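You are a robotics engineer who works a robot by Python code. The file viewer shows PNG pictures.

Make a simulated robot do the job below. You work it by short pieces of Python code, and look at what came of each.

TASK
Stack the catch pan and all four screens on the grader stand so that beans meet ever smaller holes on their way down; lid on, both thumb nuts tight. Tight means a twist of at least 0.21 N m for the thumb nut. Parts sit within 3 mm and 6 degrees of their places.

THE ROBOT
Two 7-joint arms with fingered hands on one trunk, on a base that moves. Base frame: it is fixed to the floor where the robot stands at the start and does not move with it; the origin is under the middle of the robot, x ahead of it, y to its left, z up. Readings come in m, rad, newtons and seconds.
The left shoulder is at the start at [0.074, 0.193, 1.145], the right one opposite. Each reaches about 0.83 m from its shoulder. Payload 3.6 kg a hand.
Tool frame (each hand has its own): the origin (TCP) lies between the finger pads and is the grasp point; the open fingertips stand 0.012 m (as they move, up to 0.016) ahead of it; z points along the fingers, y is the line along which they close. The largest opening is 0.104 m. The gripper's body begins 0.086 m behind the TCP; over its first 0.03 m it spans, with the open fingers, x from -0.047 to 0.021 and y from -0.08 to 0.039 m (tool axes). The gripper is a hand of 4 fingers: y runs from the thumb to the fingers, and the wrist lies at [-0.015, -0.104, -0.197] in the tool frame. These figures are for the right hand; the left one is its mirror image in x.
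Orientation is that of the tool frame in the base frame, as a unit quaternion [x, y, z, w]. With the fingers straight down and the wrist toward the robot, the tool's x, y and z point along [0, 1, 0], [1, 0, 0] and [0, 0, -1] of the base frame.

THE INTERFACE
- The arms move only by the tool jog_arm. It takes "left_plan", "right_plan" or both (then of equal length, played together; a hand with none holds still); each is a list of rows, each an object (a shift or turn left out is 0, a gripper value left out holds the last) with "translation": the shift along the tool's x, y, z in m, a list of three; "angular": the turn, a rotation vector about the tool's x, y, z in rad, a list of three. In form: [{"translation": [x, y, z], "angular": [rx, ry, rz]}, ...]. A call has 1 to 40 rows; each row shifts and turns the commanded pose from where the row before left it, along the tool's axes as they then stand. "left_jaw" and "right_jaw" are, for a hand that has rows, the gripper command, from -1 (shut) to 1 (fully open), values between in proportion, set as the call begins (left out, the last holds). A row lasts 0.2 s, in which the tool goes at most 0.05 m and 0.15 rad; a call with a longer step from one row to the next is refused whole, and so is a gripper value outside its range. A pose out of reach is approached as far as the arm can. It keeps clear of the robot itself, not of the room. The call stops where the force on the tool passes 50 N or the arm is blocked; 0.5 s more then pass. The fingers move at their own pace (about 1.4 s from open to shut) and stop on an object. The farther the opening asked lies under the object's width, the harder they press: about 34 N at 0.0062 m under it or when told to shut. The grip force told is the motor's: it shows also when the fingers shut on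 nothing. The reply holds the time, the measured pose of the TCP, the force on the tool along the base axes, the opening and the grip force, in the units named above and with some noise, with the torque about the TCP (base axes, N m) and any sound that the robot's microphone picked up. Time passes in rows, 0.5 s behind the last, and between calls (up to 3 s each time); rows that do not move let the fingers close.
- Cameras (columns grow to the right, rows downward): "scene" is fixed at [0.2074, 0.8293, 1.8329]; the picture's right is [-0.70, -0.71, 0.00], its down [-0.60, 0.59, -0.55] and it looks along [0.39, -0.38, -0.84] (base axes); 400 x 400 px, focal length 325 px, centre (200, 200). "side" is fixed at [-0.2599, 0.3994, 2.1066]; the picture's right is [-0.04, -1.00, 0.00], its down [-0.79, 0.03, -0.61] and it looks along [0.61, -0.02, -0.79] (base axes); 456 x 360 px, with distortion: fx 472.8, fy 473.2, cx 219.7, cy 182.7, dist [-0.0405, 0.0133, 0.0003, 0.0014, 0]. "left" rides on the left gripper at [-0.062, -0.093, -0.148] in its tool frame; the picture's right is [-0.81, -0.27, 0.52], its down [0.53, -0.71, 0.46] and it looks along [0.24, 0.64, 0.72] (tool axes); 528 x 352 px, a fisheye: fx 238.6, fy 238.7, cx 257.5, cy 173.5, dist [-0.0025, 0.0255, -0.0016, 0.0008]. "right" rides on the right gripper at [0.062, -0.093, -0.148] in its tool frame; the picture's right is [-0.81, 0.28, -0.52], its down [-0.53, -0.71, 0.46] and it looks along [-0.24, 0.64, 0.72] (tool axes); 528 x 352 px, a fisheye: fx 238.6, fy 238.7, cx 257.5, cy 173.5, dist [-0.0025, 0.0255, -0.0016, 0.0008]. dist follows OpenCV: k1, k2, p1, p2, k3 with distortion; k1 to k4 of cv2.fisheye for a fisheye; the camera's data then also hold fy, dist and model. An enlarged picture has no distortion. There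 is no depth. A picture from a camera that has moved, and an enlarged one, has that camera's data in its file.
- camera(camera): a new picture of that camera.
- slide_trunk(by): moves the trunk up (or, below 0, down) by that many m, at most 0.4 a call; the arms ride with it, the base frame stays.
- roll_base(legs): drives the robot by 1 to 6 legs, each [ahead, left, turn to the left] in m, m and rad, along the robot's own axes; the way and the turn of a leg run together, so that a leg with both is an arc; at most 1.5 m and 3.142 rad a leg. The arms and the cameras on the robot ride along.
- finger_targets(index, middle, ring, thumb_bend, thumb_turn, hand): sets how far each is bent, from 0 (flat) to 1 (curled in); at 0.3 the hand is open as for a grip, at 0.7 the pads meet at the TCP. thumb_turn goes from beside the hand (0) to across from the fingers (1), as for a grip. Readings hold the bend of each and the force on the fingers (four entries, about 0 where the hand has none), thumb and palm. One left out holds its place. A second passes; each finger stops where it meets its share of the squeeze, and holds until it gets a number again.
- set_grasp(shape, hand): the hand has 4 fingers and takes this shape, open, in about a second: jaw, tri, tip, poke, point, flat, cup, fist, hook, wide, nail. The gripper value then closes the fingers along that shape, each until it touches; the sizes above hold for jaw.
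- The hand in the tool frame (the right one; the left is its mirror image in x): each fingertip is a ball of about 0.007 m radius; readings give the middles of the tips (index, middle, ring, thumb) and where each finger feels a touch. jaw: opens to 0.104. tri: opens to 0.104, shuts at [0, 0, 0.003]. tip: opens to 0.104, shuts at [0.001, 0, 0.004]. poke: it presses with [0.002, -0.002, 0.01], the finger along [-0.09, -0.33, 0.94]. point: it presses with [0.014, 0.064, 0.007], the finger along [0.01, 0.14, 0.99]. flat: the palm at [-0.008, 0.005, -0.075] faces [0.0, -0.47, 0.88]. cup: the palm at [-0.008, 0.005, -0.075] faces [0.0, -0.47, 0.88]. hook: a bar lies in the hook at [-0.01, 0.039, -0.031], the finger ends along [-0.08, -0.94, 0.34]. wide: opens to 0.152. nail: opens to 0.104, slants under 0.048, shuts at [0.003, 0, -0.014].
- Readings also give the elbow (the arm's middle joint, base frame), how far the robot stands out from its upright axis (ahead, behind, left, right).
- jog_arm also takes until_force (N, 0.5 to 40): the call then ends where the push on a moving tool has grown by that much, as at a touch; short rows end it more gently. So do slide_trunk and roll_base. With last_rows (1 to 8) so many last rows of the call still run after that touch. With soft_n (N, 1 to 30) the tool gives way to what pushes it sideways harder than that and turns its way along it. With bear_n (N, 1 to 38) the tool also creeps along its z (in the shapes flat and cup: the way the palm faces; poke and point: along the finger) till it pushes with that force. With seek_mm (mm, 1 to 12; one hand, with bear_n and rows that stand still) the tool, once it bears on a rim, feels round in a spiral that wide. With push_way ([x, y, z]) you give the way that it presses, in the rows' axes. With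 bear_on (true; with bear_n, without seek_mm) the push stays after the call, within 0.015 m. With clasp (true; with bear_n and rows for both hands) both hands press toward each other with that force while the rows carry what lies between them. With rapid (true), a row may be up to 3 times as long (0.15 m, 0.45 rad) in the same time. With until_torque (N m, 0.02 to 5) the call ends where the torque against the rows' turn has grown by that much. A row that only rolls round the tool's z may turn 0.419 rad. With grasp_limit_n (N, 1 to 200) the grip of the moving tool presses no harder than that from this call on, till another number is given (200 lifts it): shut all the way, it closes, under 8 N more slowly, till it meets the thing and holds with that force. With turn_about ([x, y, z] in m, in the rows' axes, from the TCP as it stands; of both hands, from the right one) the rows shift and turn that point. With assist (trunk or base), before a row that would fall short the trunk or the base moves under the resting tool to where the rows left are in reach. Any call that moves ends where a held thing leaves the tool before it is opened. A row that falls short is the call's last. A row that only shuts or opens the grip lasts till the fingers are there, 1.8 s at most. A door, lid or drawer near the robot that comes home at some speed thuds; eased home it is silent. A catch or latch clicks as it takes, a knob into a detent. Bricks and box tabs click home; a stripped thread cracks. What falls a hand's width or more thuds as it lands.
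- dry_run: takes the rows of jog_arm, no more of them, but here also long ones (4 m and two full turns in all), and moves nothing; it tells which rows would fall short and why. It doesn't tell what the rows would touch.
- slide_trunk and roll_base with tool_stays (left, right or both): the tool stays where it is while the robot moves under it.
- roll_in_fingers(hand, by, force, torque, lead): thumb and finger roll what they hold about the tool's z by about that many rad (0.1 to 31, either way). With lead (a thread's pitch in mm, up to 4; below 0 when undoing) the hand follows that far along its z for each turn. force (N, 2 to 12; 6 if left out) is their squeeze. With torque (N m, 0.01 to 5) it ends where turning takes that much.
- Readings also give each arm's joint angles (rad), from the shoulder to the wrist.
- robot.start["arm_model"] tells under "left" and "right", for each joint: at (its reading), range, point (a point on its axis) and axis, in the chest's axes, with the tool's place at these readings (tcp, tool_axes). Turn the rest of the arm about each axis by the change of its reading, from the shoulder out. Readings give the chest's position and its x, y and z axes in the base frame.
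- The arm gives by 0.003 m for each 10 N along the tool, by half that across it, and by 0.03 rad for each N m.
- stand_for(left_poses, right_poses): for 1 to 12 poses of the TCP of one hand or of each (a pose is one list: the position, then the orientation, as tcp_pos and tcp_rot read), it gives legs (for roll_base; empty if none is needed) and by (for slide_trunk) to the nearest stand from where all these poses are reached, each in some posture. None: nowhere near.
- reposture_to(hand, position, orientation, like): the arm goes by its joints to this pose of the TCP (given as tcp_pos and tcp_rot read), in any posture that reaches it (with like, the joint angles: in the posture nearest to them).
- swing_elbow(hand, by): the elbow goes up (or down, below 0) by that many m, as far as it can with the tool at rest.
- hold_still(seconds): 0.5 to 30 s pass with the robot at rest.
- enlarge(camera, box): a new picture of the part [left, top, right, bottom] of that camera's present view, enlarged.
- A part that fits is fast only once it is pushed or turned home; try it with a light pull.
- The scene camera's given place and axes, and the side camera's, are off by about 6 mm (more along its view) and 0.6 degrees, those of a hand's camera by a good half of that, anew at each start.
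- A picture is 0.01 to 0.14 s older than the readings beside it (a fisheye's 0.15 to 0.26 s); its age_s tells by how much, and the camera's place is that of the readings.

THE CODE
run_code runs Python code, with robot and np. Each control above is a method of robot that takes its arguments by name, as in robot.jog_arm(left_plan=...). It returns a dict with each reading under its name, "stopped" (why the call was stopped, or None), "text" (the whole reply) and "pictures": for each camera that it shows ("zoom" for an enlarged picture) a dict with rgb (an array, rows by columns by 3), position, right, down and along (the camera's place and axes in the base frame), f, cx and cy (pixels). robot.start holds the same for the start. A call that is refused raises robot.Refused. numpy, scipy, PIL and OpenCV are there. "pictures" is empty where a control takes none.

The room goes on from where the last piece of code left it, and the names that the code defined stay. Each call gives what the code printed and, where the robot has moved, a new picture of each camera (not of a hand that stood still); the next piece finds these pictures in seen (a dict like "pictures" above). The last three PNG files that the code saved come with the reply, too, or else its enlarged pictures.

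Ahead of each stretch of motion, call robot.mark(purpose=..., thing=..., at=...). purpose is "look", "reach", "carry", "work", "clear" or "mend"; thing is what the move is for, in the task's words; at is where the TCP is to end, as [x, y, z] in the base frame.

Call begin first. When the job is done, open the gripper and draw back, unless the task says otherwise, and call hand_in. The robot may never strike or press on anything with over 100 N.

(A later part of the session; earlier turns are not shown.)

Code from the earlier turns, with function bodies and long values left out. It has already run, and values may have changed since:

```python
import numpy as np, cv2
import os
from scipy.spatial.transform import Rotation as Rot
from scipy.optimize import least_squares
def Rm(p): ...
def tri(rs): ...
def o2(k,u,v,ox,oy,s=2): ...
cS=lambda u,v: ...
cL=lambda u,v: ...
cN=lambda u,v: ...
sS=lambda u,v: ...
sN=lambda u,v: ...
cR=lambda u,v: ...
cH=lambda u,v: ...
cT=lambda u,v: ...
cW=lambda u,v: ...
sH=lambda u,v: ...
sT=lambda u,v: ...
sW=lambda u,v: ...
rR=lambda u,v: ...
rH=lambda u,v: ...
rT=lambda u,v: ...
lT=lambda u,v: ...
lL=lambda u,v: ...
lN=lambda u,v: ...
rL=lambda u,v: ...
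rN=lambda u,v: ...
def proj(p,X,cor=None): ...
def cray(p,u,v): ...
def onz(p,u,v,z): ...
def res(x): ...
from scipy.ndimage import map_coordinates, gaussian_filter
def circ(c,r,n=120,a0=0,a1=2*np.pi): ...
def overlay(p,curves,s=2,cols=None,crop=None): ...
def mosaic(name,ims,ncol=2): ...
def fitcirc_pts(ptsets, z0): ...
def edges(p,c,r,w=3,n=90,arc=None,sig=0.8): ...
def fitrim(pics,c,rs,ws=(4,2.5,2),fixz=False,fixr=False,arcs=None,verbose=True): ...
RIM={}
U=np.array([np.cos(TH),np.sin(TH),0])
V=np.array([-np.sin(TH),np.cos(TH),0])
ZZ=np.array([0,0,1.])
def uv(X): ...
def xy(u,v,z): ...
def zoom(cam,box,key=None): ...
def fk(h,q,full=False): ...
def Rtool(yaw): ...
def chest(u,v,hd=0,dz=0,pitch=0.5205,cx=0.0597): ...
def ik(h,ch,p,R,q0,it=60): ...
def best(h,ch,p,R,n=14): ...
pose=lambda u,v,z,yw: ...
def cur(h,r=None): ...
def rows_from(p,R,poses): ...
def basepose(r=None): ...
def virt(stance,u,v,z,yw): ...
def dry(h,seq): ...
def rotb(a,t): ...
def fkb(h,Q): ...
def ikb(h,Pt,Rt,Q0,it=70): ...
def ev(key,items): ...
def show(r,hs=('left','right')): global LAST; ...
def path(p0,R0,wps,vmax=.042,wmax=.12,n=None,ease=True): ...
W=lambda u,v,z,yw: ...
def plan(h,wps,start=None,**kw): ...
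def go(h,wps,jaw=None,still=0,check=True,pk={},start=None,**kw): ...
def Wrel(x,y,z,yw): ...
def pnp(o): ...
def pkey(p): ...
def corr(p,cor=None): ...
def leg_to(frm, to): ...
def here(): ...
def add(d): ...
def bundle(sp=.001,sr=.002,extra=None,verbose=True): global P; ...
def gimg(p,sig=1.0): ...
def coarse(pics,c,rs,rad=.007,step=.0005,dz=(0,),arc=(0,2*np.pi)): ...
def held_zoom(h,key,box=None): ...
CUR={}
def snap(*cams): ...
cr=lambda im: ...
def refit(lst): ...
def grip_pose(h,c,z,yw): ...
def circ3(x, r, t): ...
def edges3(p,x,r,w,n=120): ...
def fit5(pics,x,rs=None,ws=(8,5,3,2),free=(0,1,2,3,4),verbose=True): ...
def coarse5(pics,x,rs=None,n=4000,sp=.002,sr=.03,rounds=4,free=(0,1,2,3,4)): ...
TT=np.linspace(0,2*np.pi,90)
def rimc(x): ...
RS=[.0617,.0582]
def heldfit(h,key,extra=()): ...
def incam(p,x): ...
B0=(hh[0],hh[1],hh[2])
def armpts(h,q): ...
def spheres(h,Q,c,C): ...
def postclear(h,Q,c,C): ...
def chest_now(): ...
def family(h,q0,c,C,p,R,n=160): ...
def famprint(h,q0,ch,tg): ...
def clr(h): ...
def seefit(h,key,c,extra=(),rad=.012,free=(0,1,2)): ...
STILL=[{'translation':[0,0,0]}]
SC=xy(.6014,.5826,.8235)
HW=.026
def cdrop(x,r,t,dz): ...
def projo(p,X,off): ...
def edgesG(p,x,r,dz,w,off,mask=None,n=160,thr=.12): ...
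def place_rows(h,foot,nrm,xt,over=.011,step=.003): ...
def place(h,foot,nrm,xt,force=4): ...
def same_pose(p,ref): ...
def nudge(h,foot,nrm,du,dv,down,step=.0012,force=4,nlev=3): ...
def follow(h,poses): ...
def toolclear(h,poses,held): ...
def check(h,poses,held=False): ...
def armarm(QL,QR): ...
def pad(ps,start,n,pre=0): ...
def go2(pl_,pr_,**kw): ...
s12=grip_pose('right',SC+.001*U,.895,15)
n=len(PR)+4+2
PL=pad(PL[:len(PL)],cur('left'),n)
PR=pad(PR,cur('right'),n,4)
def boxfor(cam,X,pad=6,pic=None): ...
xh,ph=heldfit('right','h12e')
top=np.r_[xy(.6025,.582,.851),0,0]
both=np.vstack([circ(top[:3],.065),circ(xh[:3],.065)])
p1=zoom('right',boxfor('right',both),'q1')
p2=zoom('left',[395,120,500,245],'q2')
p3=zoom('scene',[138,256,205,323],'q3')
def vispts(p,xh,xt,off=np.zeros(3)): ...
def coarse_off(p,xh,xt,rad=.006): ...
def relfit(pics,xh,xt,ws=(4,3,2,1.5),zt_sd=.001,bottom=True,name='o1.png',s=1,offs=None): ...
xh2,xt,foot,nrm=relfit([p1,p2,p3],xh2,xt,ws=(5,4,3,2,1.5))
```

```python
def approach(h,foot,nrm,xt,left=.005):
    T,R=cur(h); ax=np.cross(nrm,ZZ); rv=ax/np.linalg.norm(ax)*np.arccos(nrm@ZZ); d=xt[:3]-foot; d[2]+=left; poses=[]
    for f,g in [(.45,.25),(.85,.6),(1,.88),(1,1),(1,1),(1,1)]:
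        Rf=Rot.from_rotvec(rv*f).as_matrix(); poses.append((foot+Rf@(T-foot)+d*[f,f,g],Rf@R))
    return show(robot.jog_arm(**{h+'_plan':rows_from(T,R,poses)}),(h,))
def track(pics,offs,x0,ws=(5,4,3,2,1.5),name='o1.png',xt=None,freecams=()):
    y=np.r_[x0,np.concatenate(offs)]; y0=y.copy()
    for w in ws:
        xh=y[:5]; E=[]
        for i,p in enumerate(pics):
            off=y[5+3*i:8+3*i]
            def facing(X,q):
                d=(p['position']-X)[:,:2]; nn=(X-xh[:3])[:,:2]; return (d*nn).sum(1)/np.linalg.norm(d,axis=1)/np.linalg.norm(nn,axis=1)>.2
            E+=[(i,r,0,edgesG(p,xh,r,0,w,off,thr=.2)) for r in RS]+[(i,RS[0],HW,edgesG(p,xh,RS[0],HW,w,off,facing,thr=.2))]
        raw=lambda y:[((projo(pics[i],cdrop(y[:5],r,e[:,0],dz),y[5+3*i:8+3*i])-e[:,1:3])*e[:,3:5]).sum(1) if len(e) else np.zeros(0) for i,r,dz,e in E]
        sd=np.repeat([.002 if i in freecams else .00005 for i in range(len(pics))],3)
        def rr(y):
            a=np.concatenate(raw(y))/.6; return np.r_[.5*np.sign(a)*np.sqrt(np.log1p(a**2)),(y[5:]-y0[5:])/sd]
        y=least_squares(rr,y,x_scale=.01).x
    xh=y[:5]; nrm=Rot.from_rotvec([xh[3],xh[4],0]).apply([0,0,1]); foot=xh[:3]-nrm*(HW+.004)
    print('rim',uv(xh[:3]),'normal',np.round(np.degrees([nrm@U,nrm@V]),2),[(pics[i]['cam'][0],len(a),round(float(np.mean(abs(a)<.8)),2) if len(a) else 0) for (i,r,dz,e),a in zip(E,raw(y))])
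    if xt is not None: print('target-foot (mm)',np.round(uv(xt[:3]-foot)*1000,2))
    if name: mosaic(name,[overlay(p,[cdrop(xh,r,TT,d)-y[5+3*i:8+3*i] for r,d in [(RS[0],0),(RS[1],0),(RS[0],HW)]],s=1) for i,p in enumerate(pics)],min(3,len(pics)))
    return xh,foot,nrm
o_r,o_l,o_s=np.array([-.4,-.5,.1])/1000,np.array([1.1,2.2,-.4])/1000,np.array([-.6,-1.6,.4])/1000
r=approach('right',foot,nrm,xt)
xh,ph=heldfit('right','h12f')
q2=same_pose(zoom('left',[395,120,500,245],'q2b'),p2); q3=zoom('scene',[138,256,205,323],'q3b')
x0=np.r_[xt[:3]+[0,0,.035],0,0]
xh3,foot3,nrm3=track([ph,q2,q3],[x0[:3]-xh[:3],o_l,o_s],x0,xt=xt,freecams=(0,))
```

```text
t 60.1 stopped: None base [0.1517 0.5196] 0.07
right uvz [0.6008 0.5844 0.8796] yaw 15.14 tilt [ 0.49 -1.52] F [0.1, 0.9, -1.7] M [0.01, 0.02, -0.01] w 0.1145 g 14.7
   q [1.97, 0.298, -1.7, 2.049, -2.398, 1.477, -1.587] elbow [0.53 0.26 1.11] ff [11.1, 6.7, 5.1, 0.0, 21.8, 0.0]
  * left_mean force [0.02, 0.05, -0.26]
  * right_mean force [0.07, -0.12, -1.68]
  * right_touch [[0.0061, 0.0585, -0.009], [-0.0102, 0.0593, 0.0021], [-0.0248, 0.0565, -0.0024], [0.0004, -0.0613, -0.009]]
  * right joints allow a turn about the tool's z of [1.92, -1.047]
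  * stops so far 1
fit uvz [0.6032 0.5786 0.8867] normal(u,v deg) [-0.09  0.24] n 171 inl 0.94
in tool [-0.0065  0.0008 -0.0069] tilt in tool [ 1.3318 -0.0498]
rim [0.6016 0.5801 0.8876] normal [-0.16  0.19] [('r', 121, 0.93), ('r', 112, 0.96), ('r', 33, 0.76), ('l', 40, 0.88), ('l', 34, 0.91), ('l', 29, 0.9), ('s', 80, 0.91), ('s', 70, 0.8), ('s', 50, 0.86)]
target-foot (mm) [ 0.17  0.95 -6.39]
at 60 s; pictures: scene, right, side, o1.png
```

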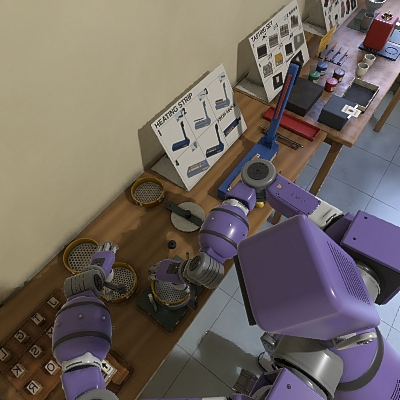

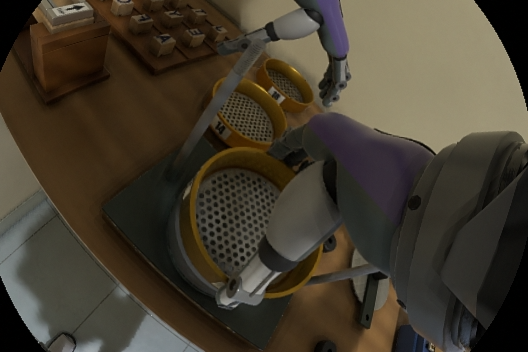

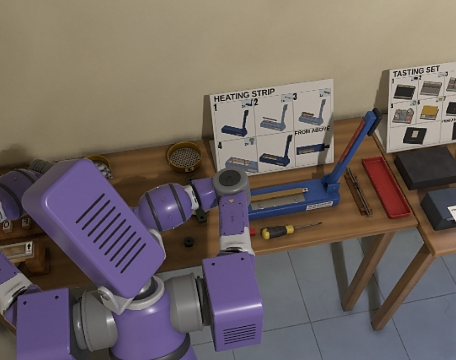

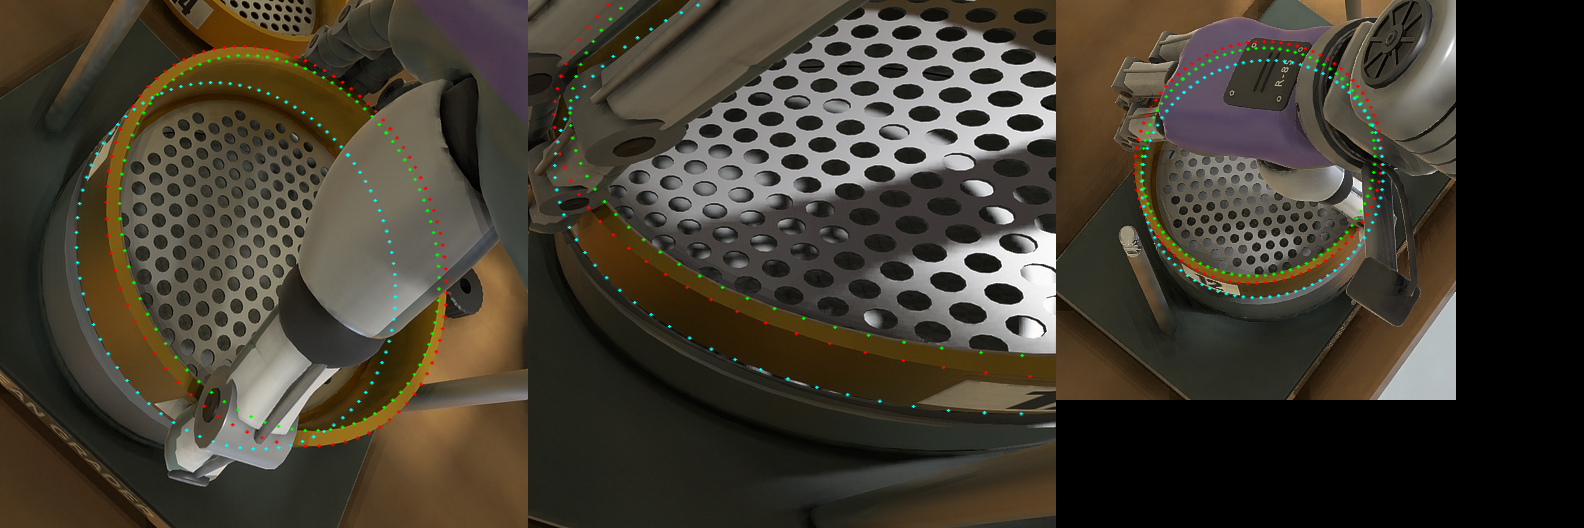

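```python
r=nudge('right',foot3,nrm3,.00017,.0009,.016,step=.002)
xh,ph=heldfit('right','h12g')
q2=same_pose(zoom('left',[395,120,500,245],'q2c'),p2); q3=zoom('scene',[138,256,205,323],'q3c')
x0=coarse5([q3],np.r_[xt[:3]+[0,0,.028]-o_s,xh[3:]],sp=.0015,sr=.003); x0[:3]+=o_s
xh4,foot4,nrm4=track([ph,q2,q3],[x0[:3]-xh[:3],o_l,o_s],np.r_[xt[:3]+[0,0,.027],xh[3:]],xt=xt,freecams=(0,),ws=(7,6,5,4,3,2,1.5))
```

```text
t 62.3 stopped: stopped in row 8 (right hand): the force on the tool changed by as much as was asked; the commanded pose now lies on the row's line, as far along as the tool got base [0.1517 0.5197] 0.07
right uvz [0.6018 0.5861 0.8681] yaw 15.14 tilt [ 0.49 -1.52] F [-0.5, 0.0, -1.8] M [0.02, 0.0, 0.0] w 0.1145 g 15.0
   q [1.955, 0.295, -1.717, 2.035, -2.419, 1.463, -1.583] elbow [0.53 0.26 1.1 ] ff [11.0, 6.8, 5.5, 0.0, 22.1, 0.0]
  * right_touch [[0.0059, 0.0582, -0.0095], [-0.0101, 0.059, 0.0024], [-0.0245, 0.0565, -0.0026], [-0.0002, -0.0616, -0.0087]]
  * right joints allow a turn about the tool's z of [1.745, -1.047]
  * stops so far 1
  * stopped in row 8 (right hand) the force on the tool changed by as much as was asked; the commanded pose now lies on the row's line, as far along as the tool got
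down 11.500000000000066
fit uvz [0.6033 0.5801 0.8762] normal(u,v deg) [ 0.07 -0.23] n 168 inl 0.95
in tool [-0.0064 -0.     -0.0079] tilt in tool [ 1.8307 -0.0827]
rim [0.6026 0.5807 0.8781] normal [ 0.1  -0.24] [('r', 71, 0.75), ('r', 63, 0.73), ('r', 32, 0.78), ('l', 33, 1.0), ('l', 27, 0.93), ('l', 37, 0.81), ('s', 86, 0.8), ('s', 84, 0.74), ('s', 52, 0.83)]
target-foot (mm) [-0.6   0.11  3.13]
at 62 s; pictures: scene, right, side, o1.png
```

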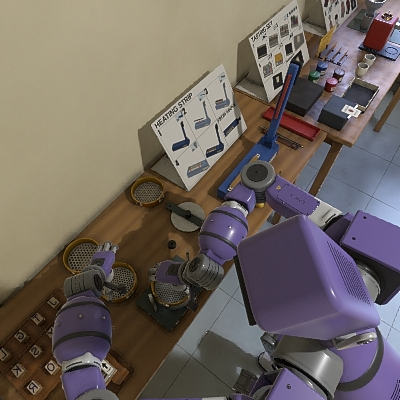

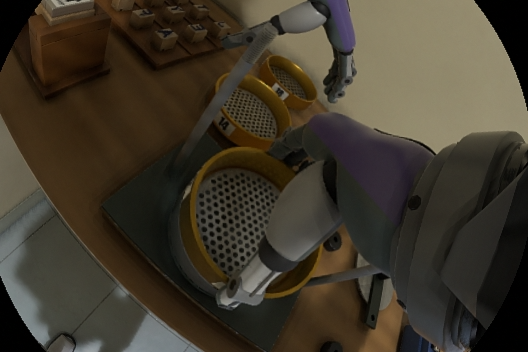

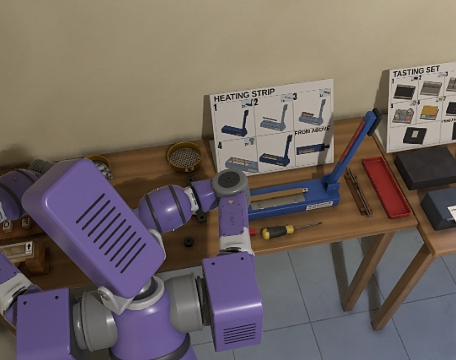

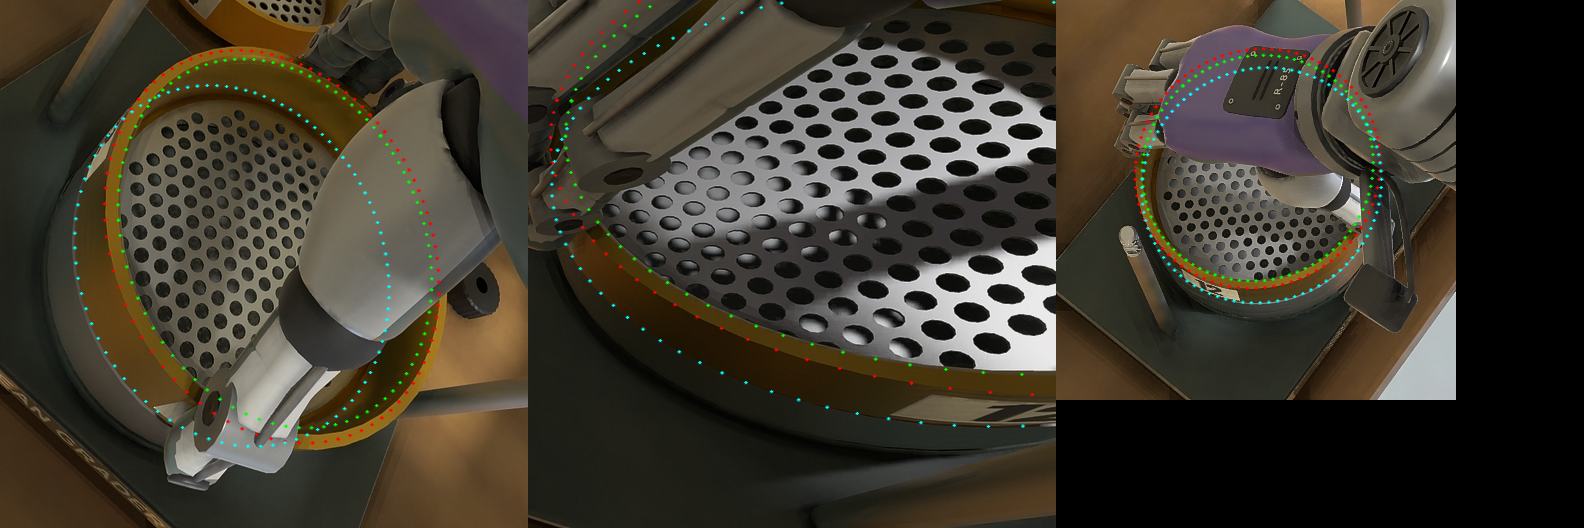

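```python
robot.mark(purpose='clear',thing='screen 12',at=[float(v) for v in xy(.67,.36,.99)])
r=show(robot.jog_arm(right_plan=[{'translation':[0,0,.0008]}],right_jaw=.9),('right',))
x14,p=seefit('left','l14',RIM['14'][:3]); print(uv(RIM['14'][:3]))
snap('scene'); ps=zoom('scene',[60,225,160,325],'c14')
T,R=cur('right')
PR=path(T,R,[(T+[0,0,.05],Rtool(15)),W(.612,.55,.995,16),W(.64,.44,1.0,18),W(.67,.36,.985,20)])
c14=(x14[:3]+RIM['14'][:3])/2; g14=grip_pose('left',c14,.820,-50)
PL=path(*cur('left'),[g14],vmax=.018)
n=len(PR); PL=pad(PL,cur('left'),n,n-len(PL))
QL,_=check('left',PL); QR,_=check('right',PR); print('arm-arm',np.round(armarm(QL,QR)*1000))
mosaic('o1.png',[overlay(p,rimc(x14),s=1),overlay(ps,rimc(x14),s=1)],2)
```

```text
t 63.8 stopped: None base [0.1517 0.5196] 0.07
right uvz [0.6021 0.5854 0.8678] yaw 14.98 tilt [ 0.31 -1.36] F [-0.7, 0.9, -0.6] M [0.0, -0.03, -0.02] w 0.145 g 0.0
   q [1.951, 0.298, -1.717, 2.039, -2.423, 1.459, -1.58] elbow [0.53 0.26 1.1 ] ff [0.1, 0.1, 0.0, 0.0, 0.0, 0.0]
  * right joints allow a turn about the tool's z of [1.745, -1.047]
  * stops so far 1
fit uvz [0.7621 0.6655 0.8328] normal(u,v deg) [0. 0.] n 171 inl 0.84
[0.7643 0.6691 0.8309]
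left arm-post [62 62 62 62 62 57 48 37 29 26 26] 
   hand-post [106 106 106 106 106 106 107 107 107 107 107]
right arm-post [ 28  32  50  69  77  79  91 110 132 149 158] 
   hand-post [ 56  57  67  64  50  45  61  87 117 141 153]
arm-arm [ 95.  86.  84.  98. 127. 162. 198. 236. 272. 298. 310.]
at 64 s; pictures: scene, right, side, o1.png
```

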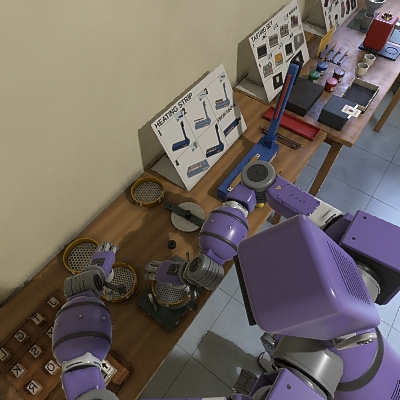

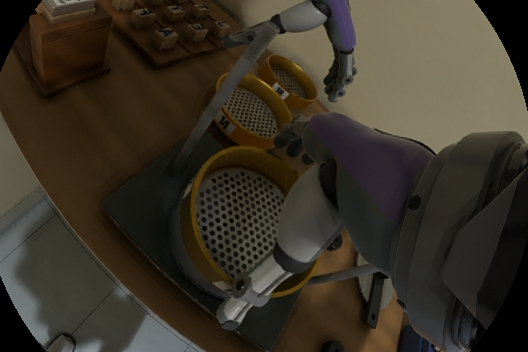

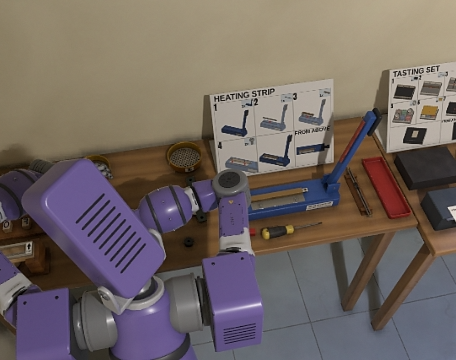

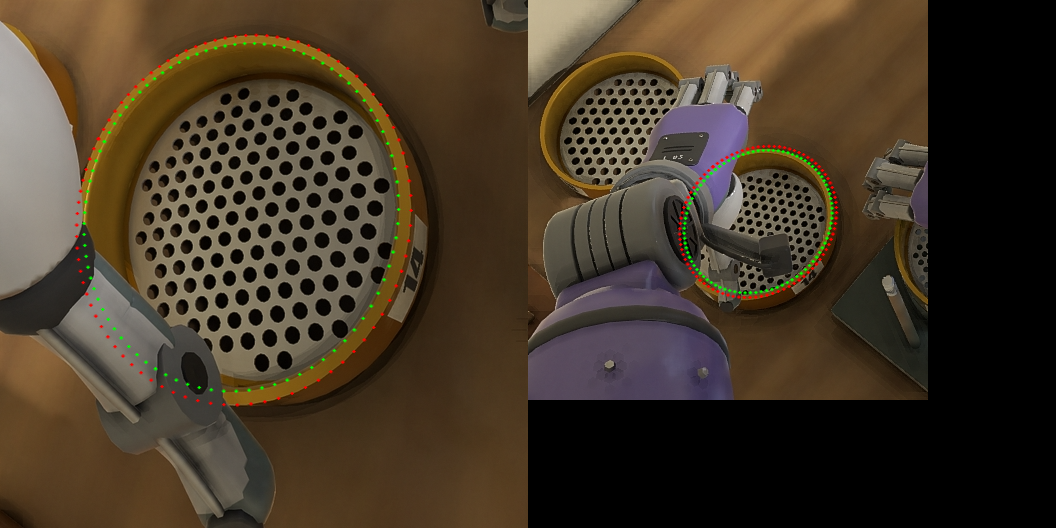

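```python
robot.mark(purpose='reach',thing='screen 14',at=[float(v) for v in g14[0]])
r=go2(PL,PR); print(clr('left'),clr('right'))
snap('left'); xh,p=heldfit('left','g14')
```

```text
t 66.5 stopped: None base [0.1517 0.5196] 0.07
left uvz [0.7612 0.6621 0.8184] yaw -50.17 tilt [-0.06  0.22] F [0.9, -0.3, 0.9] M [0.0, -0.01, 0.02] w 0.1439 g 0.1
   q [2.023, 0.717, -1.904, 1.386, 1.812, -0.569, -0.349] elbow [0.48 0.9  1.12] ff [0.0, 0.0, 0.1, 0.0, 0.0, 0.1]
right uvz [0.6719 0.3595 0.9836] yaw 19.82 tilt [-0.02  0.16] F [-1.2, 0.5, -0.6] M [-0.02, 0.02, -0.02] w 0.145 g 0.0
   q [2.068, 1.025, -1.433, 2.075, -1.951, 1.196, -2.375] elbow [0.41 0.08 1.15] ff [0.0, 0.0, 0.0, 0.0, 0.0, 0.0]
  * left joints allow a turn about the tool's z of [1.047, 0.0]
  * right joints allow a turn about the tool's z of [5.76, -0.349]
  * stops so far 1
0.02708036050057819 0.15885508359826375
fit uvz [0.7624 0.6672 0.8322] normal(u,v deg) [-0.22 -0.34] n 167 inl 0.98
in tool [ 0.0042 -0.0032 -0.0138] tilt in tool [0.2956 0.0867]
at 66 s; pictures: scene, right, left, side, 230_zoom.png
```

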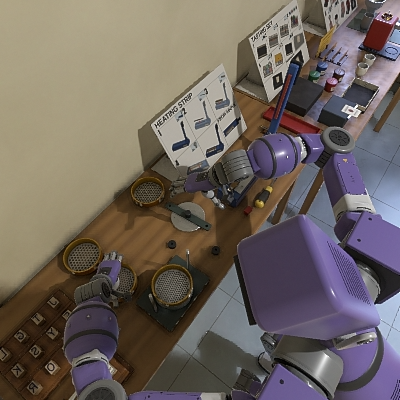

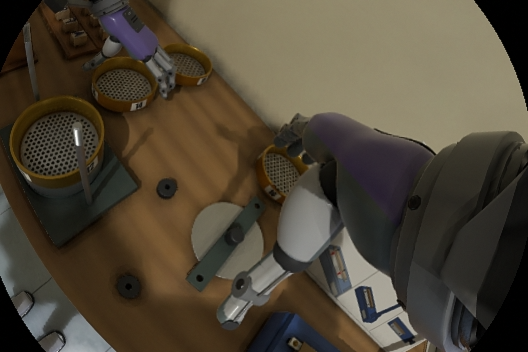

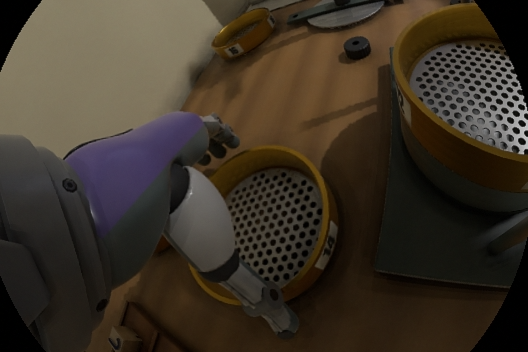

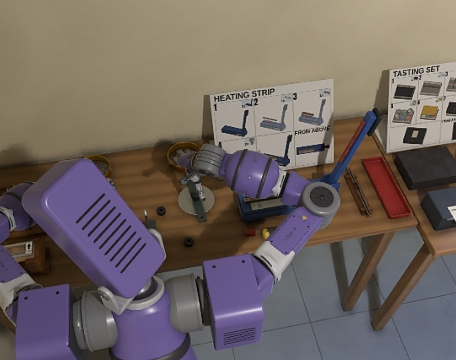

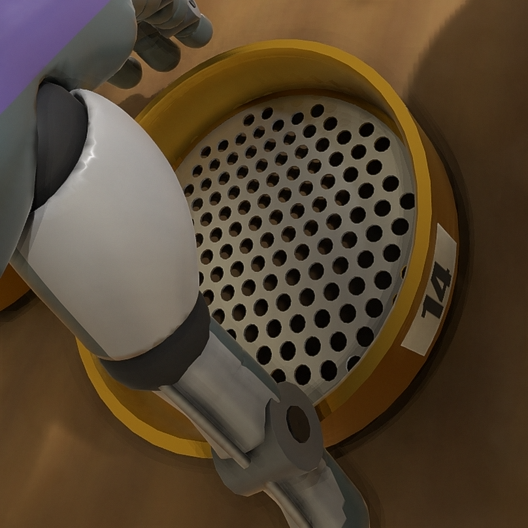

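```python
snap('right','scene')
RB=[4,88,112,196]
pr0=zoom('right',RB,'top12r'); ps0=zoom('scene',[138,256,205,323],'top12s'); print(pr0['f'])
t0=xy(.602,.581,.877)
xt_r=fit5([pr0],coarse5([pr0],coarse([pr0],t0,RS,.005),sp=.001,sr=.005)); xt_s=fit5([ps0],coarse5([ps0],coarse([ps0],t0,RS,.005),sp=.001,sr=.005),free=(0,1))
r=show(robot.jog_arm(left_plan=[{'translation':[0,-.002,-.001]}],left_jaw=-1,grasp_limit_n=15),('left',))
T,R=cur('left'); tp=grip_pose('left',t0,.918,-10)
PL=path(T,R,[(T+[0,0,.05],Rtool(-50)),W(.745,.62,.92,-32),W(.68,.58,.93,-14),W(.63,.576,.925,-10),tp],vmax=.035); PL+=[PL[-1]]*2
_,cm=check('left',PL,True)
if r['left_grasp_force']>10 and .11<r['left_gripper_width']<.125 and cm>.01:
    robot.mark(purpose='carry',thing='screen 14',at=[float(v) for v in tp[0]-[0,0,.026]])
    rows=rows_from(T,R,PL); print(robot.dry_run(left_plan=rows)['text'][:200])
    r=show(robot.jog_arm(left_plan=rows),('left',)); print(clr('left'))
```

```text
478.0
fit uvz [0.6043 0.5794 0.8773] normal(u,v deg) [-0.  0.] n 220 inl 0.95
fit uvz [0.6035 0.5814 0.8744] normal(u,v deg) [-0.46  0.17] n 221 inl 0.94
t 67.1 stopped: None base [0.1517 0.5196] 0.07
left uvz [0.7586 0.6657 0.8197] yaw -50.17 tilt [0.05 0.25] F [0.8, 0.4, 0.4] M [0.03, -0.04, 0.0] w 0.136 g 0.0
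   q [2.026, 0.73, -1.906, 1.4, 1.805, -0.569, -0.344] elbow [0.48 0.9  1.12] ff [0.0, 0.1, 0.0, 0.0, 0.0, 0.0]
  * left joints allow a turn about the tool's z of [1.047, 0.0]
  * stops so far 1
left arm-post [28 37 53 61 74 72 62 54 52 45 41 41 41 41] 
   hand-post [95 95 94 83 67 55 43 41 38 20 13 13 13 13]
at 67 s; pictures: scene, left, side, 234_zoom.png, 235_zoom.png
```

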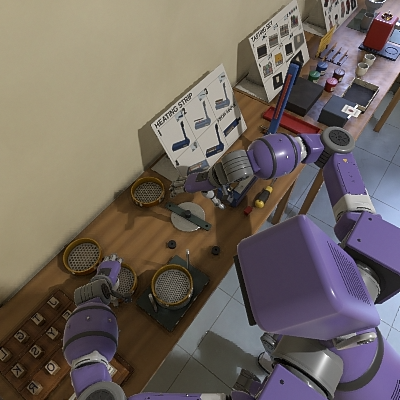

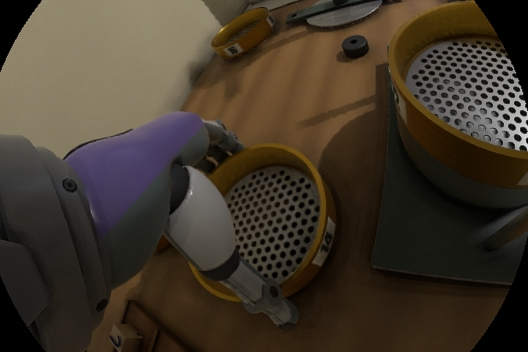

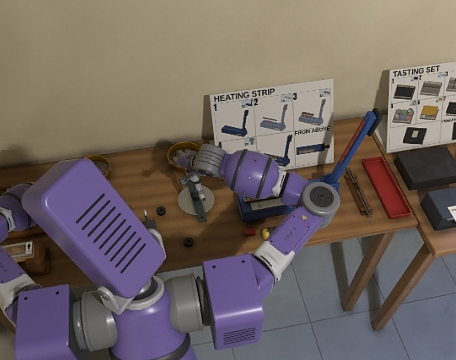

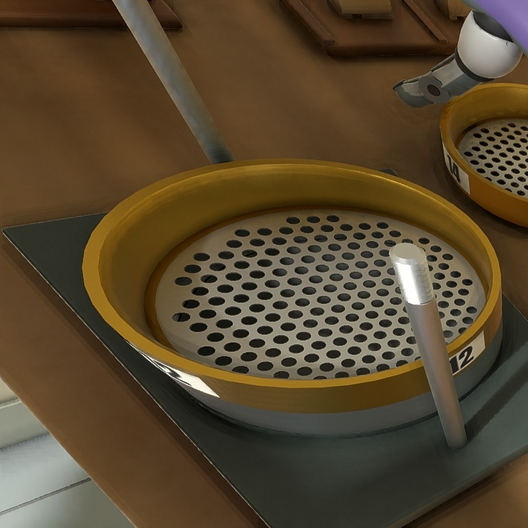

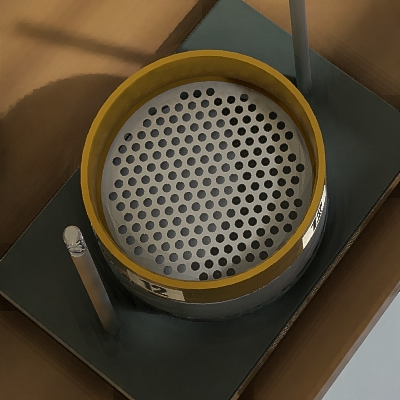

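```python
r=show(robot.jog_arm(left_plan=STILL,left_jaw=-1,grasp_limit_n=15),('left',))
T,R=cur('left')
PL=path(T,R,[(T+[0,0,.05],Rtool(-50)),W(.745,.62,.92,-32),W(.68,.58,.93,-14),W(.63,.576,.925,-10),tp],vmax=.035); PL+=[PL[-1]]*2
if r['left_grasp_force']>10 and .11<r['left_gripper_width']<.125:
    robot.mark(purpose='carry',thing='screen 14',at=[float(v) for v in tp[0]-[0,0,.026]])
    rows=rows_from(T,R,PL); t=robot.dry_run(left_plan=rows)['text']; print(t[:60])
    if t.startswith('every'):
        r=show(robot.jog_arm(left_plan=rows),('left',)); print(clr('left'))
        xh,ph=heldfit('left','h14')
        p1=zoom('left',boxfor('left',np.vstack([circ(t0,.065),circ(xh[:3],.065)])),'q1'); p2=same_pose(zoom('right',RB,'q2'),pr0)
        xh2,xt,foot,nrm=relfit([p1,p2],xh,np.r_[xt_r[:3],0,0],ws=(5,4,3,2,1.5))
```

```text
t 68.1 stopped: None base [0.1517 0.5197] 0.07
left uvz [0.759  0.6661 0.8205] yaw -50.17 tilt [-0.09  0.33] F [0.6, 0.6, 1.8] M [0.07, 0.13, -0.08] w 0.1189 g 14.6
   q [2.026, 0.73, -1.904, 1.398, 1.808, -0.572, -0.349] elbow [0.48 0.9  1.12] ff [10.4, 5.4, 3.2, 0.0, 20.4, 0.0]
  * left_mean force [0.72, -0.33, 1.16]
  * left_touch [[-0.0055, 0.0599, -0.0119], [0.0112, 0.0597, 0.0009], [0.0254, 0.056, -0.0028], [-0.0012, -0.0611, -0.0109]]
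  * right_mean force [-0.11, 0.15, -0.13]
  * left joints allow a turn about the tool's z of [1.047, 0.0]
  * stops so far 1
every row is in reach
left fingertips at the last pose, as n
t 71.1 stopped: None base [0.1517 0.5196] 0.07
left uvz [0.6003 0.5744 0.916 ] yaw -9.91 tilt [ 0.13 -0.19] F [-0.8, 0.1, -2.1] M [-0.02, -0.02, 0.02] w 0.1176 g 15.0
   q [2.372, 0.653, -2.014, 2.311, 0.869, -1.215, 1.686] elbow [0.48 0.88 1.21] ff [11.6, 7.3, 3.7, 0.1, 22.6, 0.0]
  * left_mean force [-0.6, 0.4, -2.02]
  * left_touch [[-0.0056, 0.0595, -0.011], [0.0115, 0.0616, 0.0014], [0.0258, 0.057, -0.0016], [0.0001, -0.0613, -0.0099]]
  * right_mean force [0.1, 0.29, 0.5]
  * left joints allow a turn about the tool's z of [0.873, -2.094]
  * stops so far 1
0.04159870227480729
fit uvz [0.6016 0.5782 0.9273] normal(u,v deg) [-0.71  0.03] n 174 inl 0.94
in tool [ 0.0039  0.0006 -0.0113] tilt in tool [0.25   0.5433]
held rim [0.6021 0.5789 0.93  ] normal [-0.61  0.02] target [0.6066 0.5822 0.876 ] cam offs [ 0.4  0.8  2.7 -0.5 -0.9  2.6]
target-foot (mm) [  4.15   3.34 -24.07] [('l', 0, 120, 0.95), ('l', 1, 32, 0.72), ('l', 0, 114, 0.94), ('l', 1, 0, 0), ('l', 0, 32, 0.91), ('r', 0, 91, 0.91), ('r', 1, 31, 0.65), ('r', 0, 98, 0.85), ('r', 1, 29, 0.59), ('r', 0, 38, 0.92)]
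at 71 s; pictures: scene, left, side, o1.png
```

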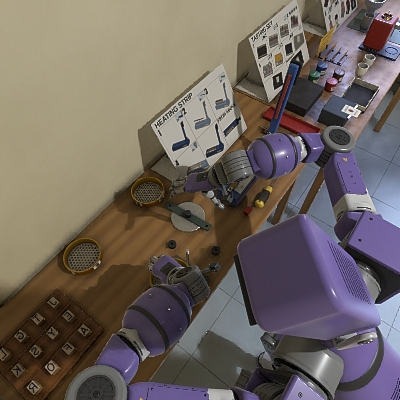

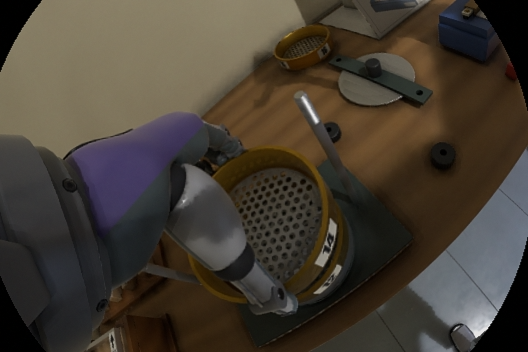

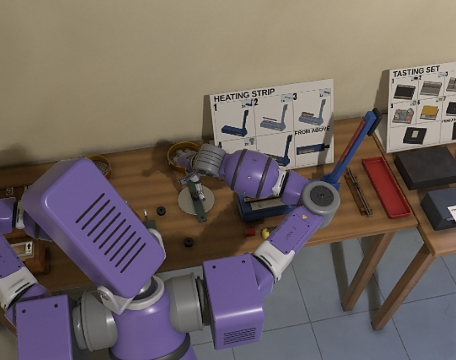

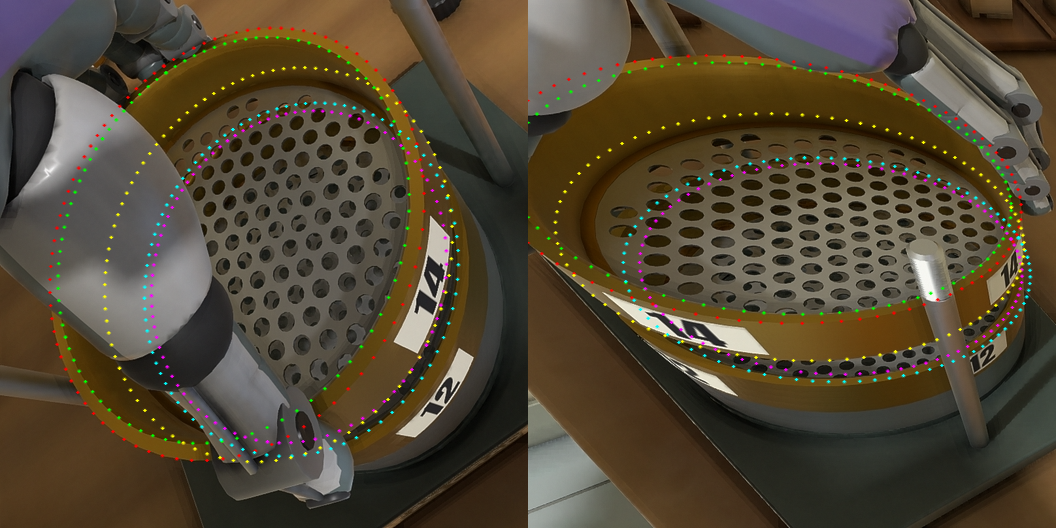

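```python
xr=fit5([p2],coarse5([p2],xh,sp=.002,sr=.005))
xtr=np.r_[xt_r[:3],0,0]
xh3,foot3,nrm3=track([p1,p2],[xr[:3]-xh[:3],np.zeros(3)],xr,xt=xtr,freecams=(0,),name=None)
xh2,xt,foot,nrm=relfit([p1,p2],xh3,xtr,ws=(3,2,1.5),offs=[xh3[:3]-xh[:3],np.zeros(3)])
```

```text
fit uvz [0.6029 0.58   0.9271] normal(u,v deg) [-0.57 -0.16] n 140 inl 0.89
rim [0.6028 0.5798 0.9273] normal [-0.61 -0.01] [('l', 120, 0.94), ('l', 116, 0.94), ('l', 32, 0.94), ('r', 91, 0.95), ('r', 95, 0.88), ('r', 35, 0.91)]
target-foot (mm) [  1.16  -0.39 -20.06]
held rim [0.6022 0.579  0.9285] normal [-0.61  0.01] target [0.6042 0.5785 0.8767] cam offs [ 0.5  0.9  1.2 -0.4 -0.9  1.1]
target-foot (mm) [  1.66  -0.45 -21.79] [('l', 0, 120, 0.95), ('l', 1, 15, 0.6), ('l', 0, 114, 0.95), ('l', 1, 18, 0.78), ('l', 0, 32, 0.91), ('r', 0, 91, 0.9), ('r', 1, 25, 0.52), ('r', 0, 97, 0.86), ('r', 1, 33, 0.85), ('r', 0, 38, 0.92)]
at 71 s; pictures: o1.png
```

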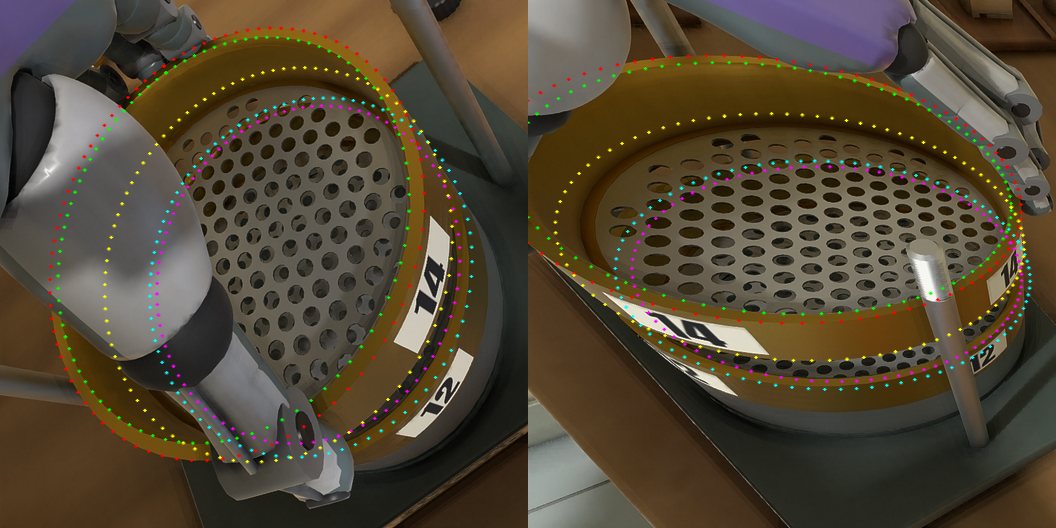

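```python
r=approach('left',foot,nrm,np.r_[foot+xy(.0014,-.0004,-.021),0,0])
xh,ph=heldfit('left','h14b'); p2=same_pose(zoom('right',RB,'q2b'),pr0)
xr=fit5([p2],coarse5([p2],np.r_[xtr[:3]+[0,0,.035],xh[3:]],sp=.0015,sr=.005))
xh3,foot3,nrm3=track([ph,p2],[xr[:3]-xh[:3],np.zeros(3)],xr,xt=xtr,freecams=(0,))
```

```text
t 72.4 stopped: None base [0.1517 0.5197] 0.07
left uvz [0.6033 0.5756 0.9017] yaw -10.07 tilt [-0.51 -0.08] F [-0.1, -0.8, -2.2] M [0.0, -0.01, 0.01] w 0.1176 g 14.7
   q [2.334, 0.646, -2.026, 2.288, 0.838, -1.203, 1.684] elbow [0.48 0.88 1.2 ] ff [10.5, 6.7, 4.7, 0.0, 21.3, 0.0]
  * left_mean force [-0.13, 0.24, -1.79]
  * left_touch [[-0.0052, 0.0597, -0.0108], [0.0112, 0.0603, 0.0016], [0.026, 0.056, -0.0015], [0.0002, -0.0604, -0.0104]]
  * right_mean force [-0.21, -0.21, -0.05]
  * left joints allow a turn about the tool's z of [0.873, -2.094]
  * stops so far 1
fit uvz [0.6034 0.5804 0.913 ] normal(u,v deg) [0.31 0.93] n 173 inl 0.95
in tool [ 0.0047 -0.0009 -0.0113] tilt in tool [-0.8053  0.344 ]
fit uvz [0.6042 0.5806 0.9122] normal(u,v deg) [0.34 0.83] n 126 inl 0.9
rim [0.6043 0.5807 0.912 ] normal [0.23 0.86] [('l', 116, 0.97), ('l', 117, 0.94), ('l', 31, 1.0), ('r', 83, 0.9), ('r', 84, 0.76), ('r', 37, 0.89)]
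target-foot (mm) [ 0.12 -0.79 -4.73]
at 72 s; pictures: scene, left, side, o1.png
```

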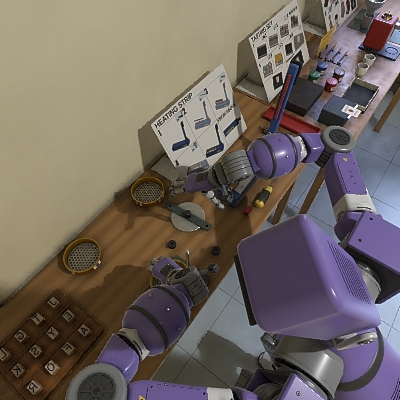

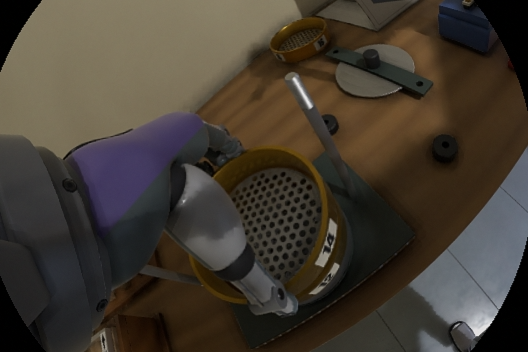

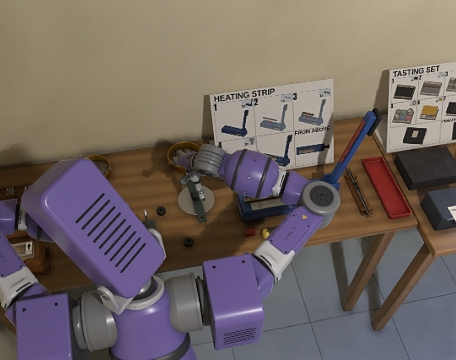

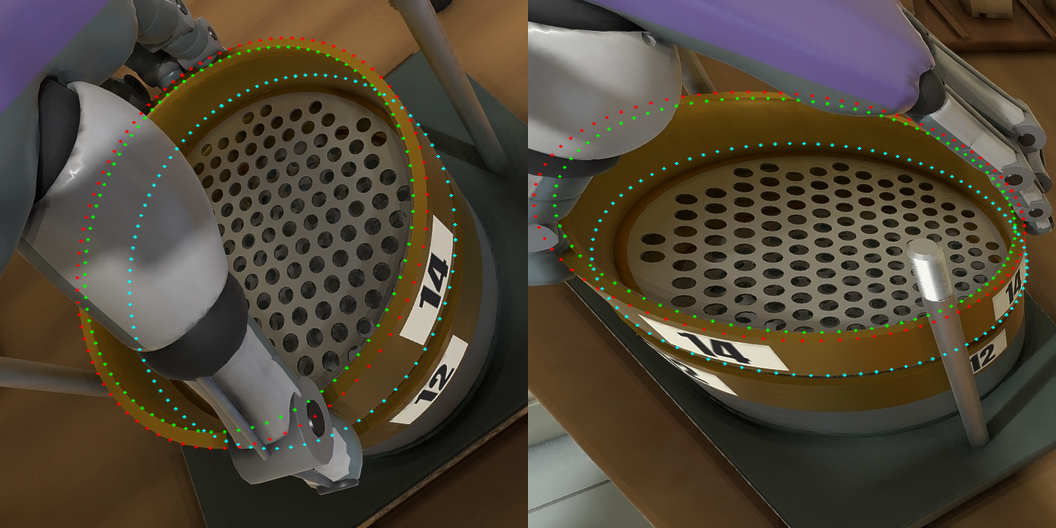

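```python
r=nudge('left',foot3,nrm3,.0002,-.0006,.016,step=.002,nlev=2)
xh,ph=heldfit('left','h14c'); p2=same_pose(zoom('right',RB,'q2c'),pr0)
xr=fit5([p2],coarse5([p2],np.r_[xtr[:3]+[0,0,.027],xh[3:]],sp=.0015,sr=.005))
xh4,foot4,nrm4=track([ph,p2],[xr[:3]-xh[:3],np.zeros(3)],xr,xt=xtr,freecams=(0,))
```

```text
t 74.3 stopped: stopped in row 7 (left hand): the force on the tool changed by as much as was asked; the commanded pose now lies on the row's line, as far along as the tool got base [0.1516 0.5198] 0.07
left uvz [0.6015 0.5749 0.8951] yaw -9.99 tilt [-0.4   0.56] F [-3.2, 0.2, 1.5] M [-0.02, -0.07, -0.03] w 0.1145 g 14.6
   q [2.316, 0.634, -2.03, 2.286, 0.819, -1.216, 1.693] elbow [0.49 0.87 1.2 ] ff [9.6, 4.5, 1.7, 0.0, 18.9, 0.0]
  * left_touch [[-0.0068, 0.0596, -0.0099], [0.0114, 0.0613, 0.0013], [0.0285, 0.0571, -0.0007], [-0.0008, -0.0603, -0.0063]]
  * left joints allow a turn about the tool's z of [0.873, -1.571]
  * stops so far 1
  * stopped in row 7 (left hand) the force on the tool changed by as much as was asked; the commanded pose now lies on the row's line, as far along as the tool got
down 6.599999999999939
fit uvz [0.603  0.5796 0.9055] normal(u,v deg) [ 0.1 -0.1] n 162 inl 0.94
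in tool [ 0.005   0.0006 -0.0104] tilt in tool [-0.4025  0.3753]
fit uvz [0.604  0.5804 0.9036] normal(u,v deg) [-0.29 -0.29] n 126 inl 0.81
rim [0.6039 0.5802 0.9039] normal [ 0.04 -0.1 ] [('l', 113, 0.92), ('l', 114, 0.94), ('l', 26, 0.92), ('r', 79, 0.9), ('r', 87, 0.68), ('r', 25, 0.84)]
target-foot (mm) [ 0.36 -0.83  3.38]
at 74 s; pictures: scene, left, side, o1.png
```

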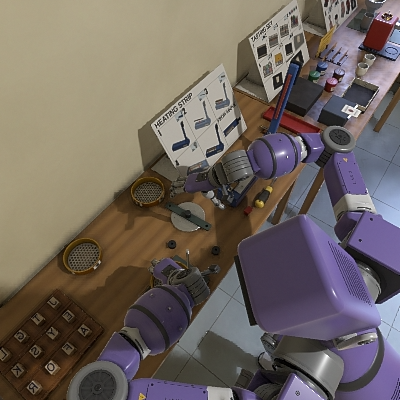

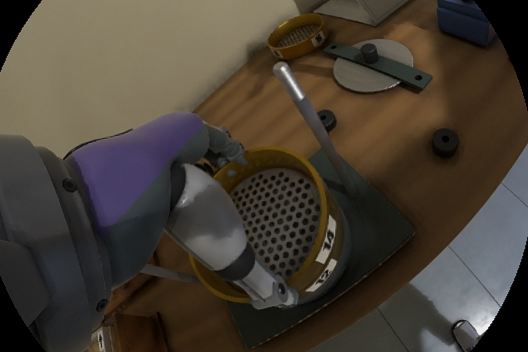

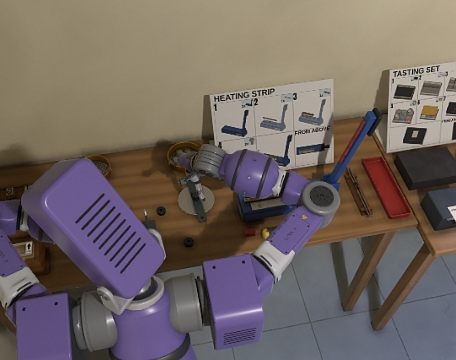

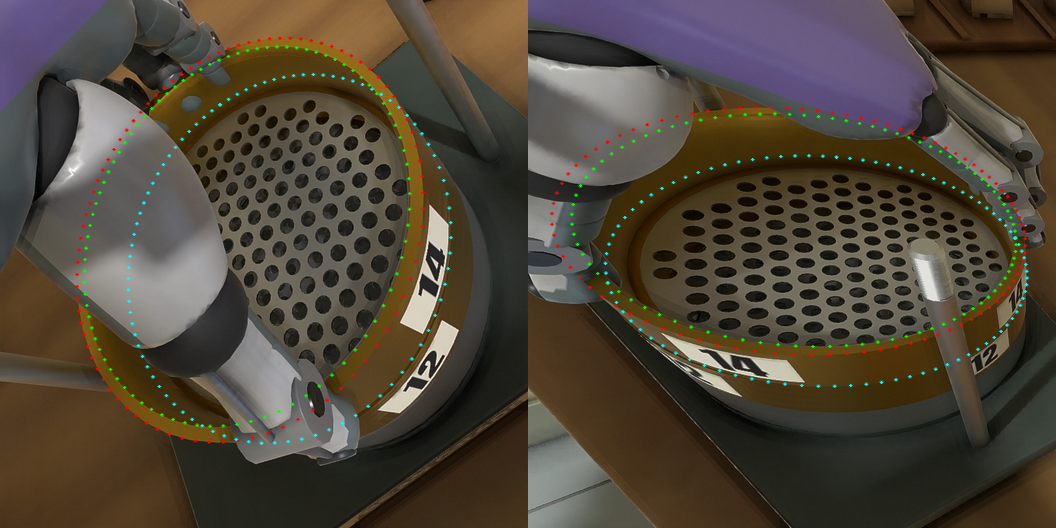

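```python
robot.mark(purpose='clear',thing='screen 14',at=[float(v) for v in cur('left')[0]+[0,0,.06]])
r=show(robot.jog_arm(left_plan=STILL,left_jaw=.9),('left',))
p2=same_pose(zoom('right',RB,'q2d'),pr0); xr=fit5([p2],coarse5([p2],np.r_[xtr[:3]+[0,0,.026],0,0],sp=.001,sr=.005))
g18=grip_pose('left',RIM['18'],.820,-60); g16=grip_pose('right',RIM['16'],.820,-48); print(uv(g18[0]),uv(g16[0]))
for Bf in [(.215,.52,0),(.23,.52,0),(.245,.52,0)]:
    a=(Bf,*uv(g18[0]),-60); b=(Bf,*uv(g16[0]),-48)
    print(Bf,*[np.round(v,2) for v in ev('L-',[a])[:2]],*[np.round(v,2) for v in ev('R+',[b])[:2]])
    print(dry('left',[(B0,.6,.575,.96,-10),(B0,.72,.60,.97,-25),(Bf,.885,.67,.90,-60),a])['text'].split('\n')[0],'|',dry('right',[(Bf,.89,.355,.9,-48),b])['text'].split('\n')[0])
mosaic('o1.png',[overlay(p2,rimc(xr),s=1)],1)
```

```text
t 75.5 stopped: None base [0.1517 0.5196] 0.07
left uvz [0.6021 0.5745 0.8949] yaw -9.91 tilt [-0.4   0.56] F [0.5, 0.7, 0.1] M [-0.01, -0.01, -0.03] w 0.1455 g 0.1
   q [2.316, 0.634, -2.03, 2.285, 0.82, -1.216, 1.693] elbow [0.49 0.88 1.2 ] ff [0.0, 0.1, 0.0, 0.0, 0.1, 0.0]
  * left_mean force [-1.18, 0.14, 0.22]
  * right_mean force [-0.01, 0.01, 0.16]
  * left joints allow a turn about the tool's z of [0.873, -1.571]
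  * stops so far 1
fit uvz [0.6037 0.5808 0.9035] normal(u,v deg) [ 0.17 -0.2 ] n 146 inl 0.89
[0.9153 0.671  0.82  ] [0.9222 0.3501 0.82  ]
(0.215, 0.52, 0) [[ 1.77  0.24 -0.93  0.37  1.53 -1.14 -1.14]] [0.34] [[ 1.96  0.24 -1.83  0.85 -2.15  1.27 -1.48]] [0.64]
every row is in reach | every row is in reach
(0.23, 0.52, 0) [[ 1.7   0.37 -0.99  0.67  1.54 -1.12 -0.98]] [0.64] [[ 1.98  0.29 -1.84  0.98 -2.16  1.3  -1.41]] [0.69]
every row is in reach | every row is in reach
(0.245, 0.52, 0) [[ 1.65  0.45 -1.01  0.84  1.53 -1.11 -0.88]] [0.81] [[ 1.99  0.34 -1.86  1.1  -2.17  1.33 -1.35]] [0.68]
every row is in reach | every row is in reach
at 76 s; pictures: scene, left, side, o1.png
```

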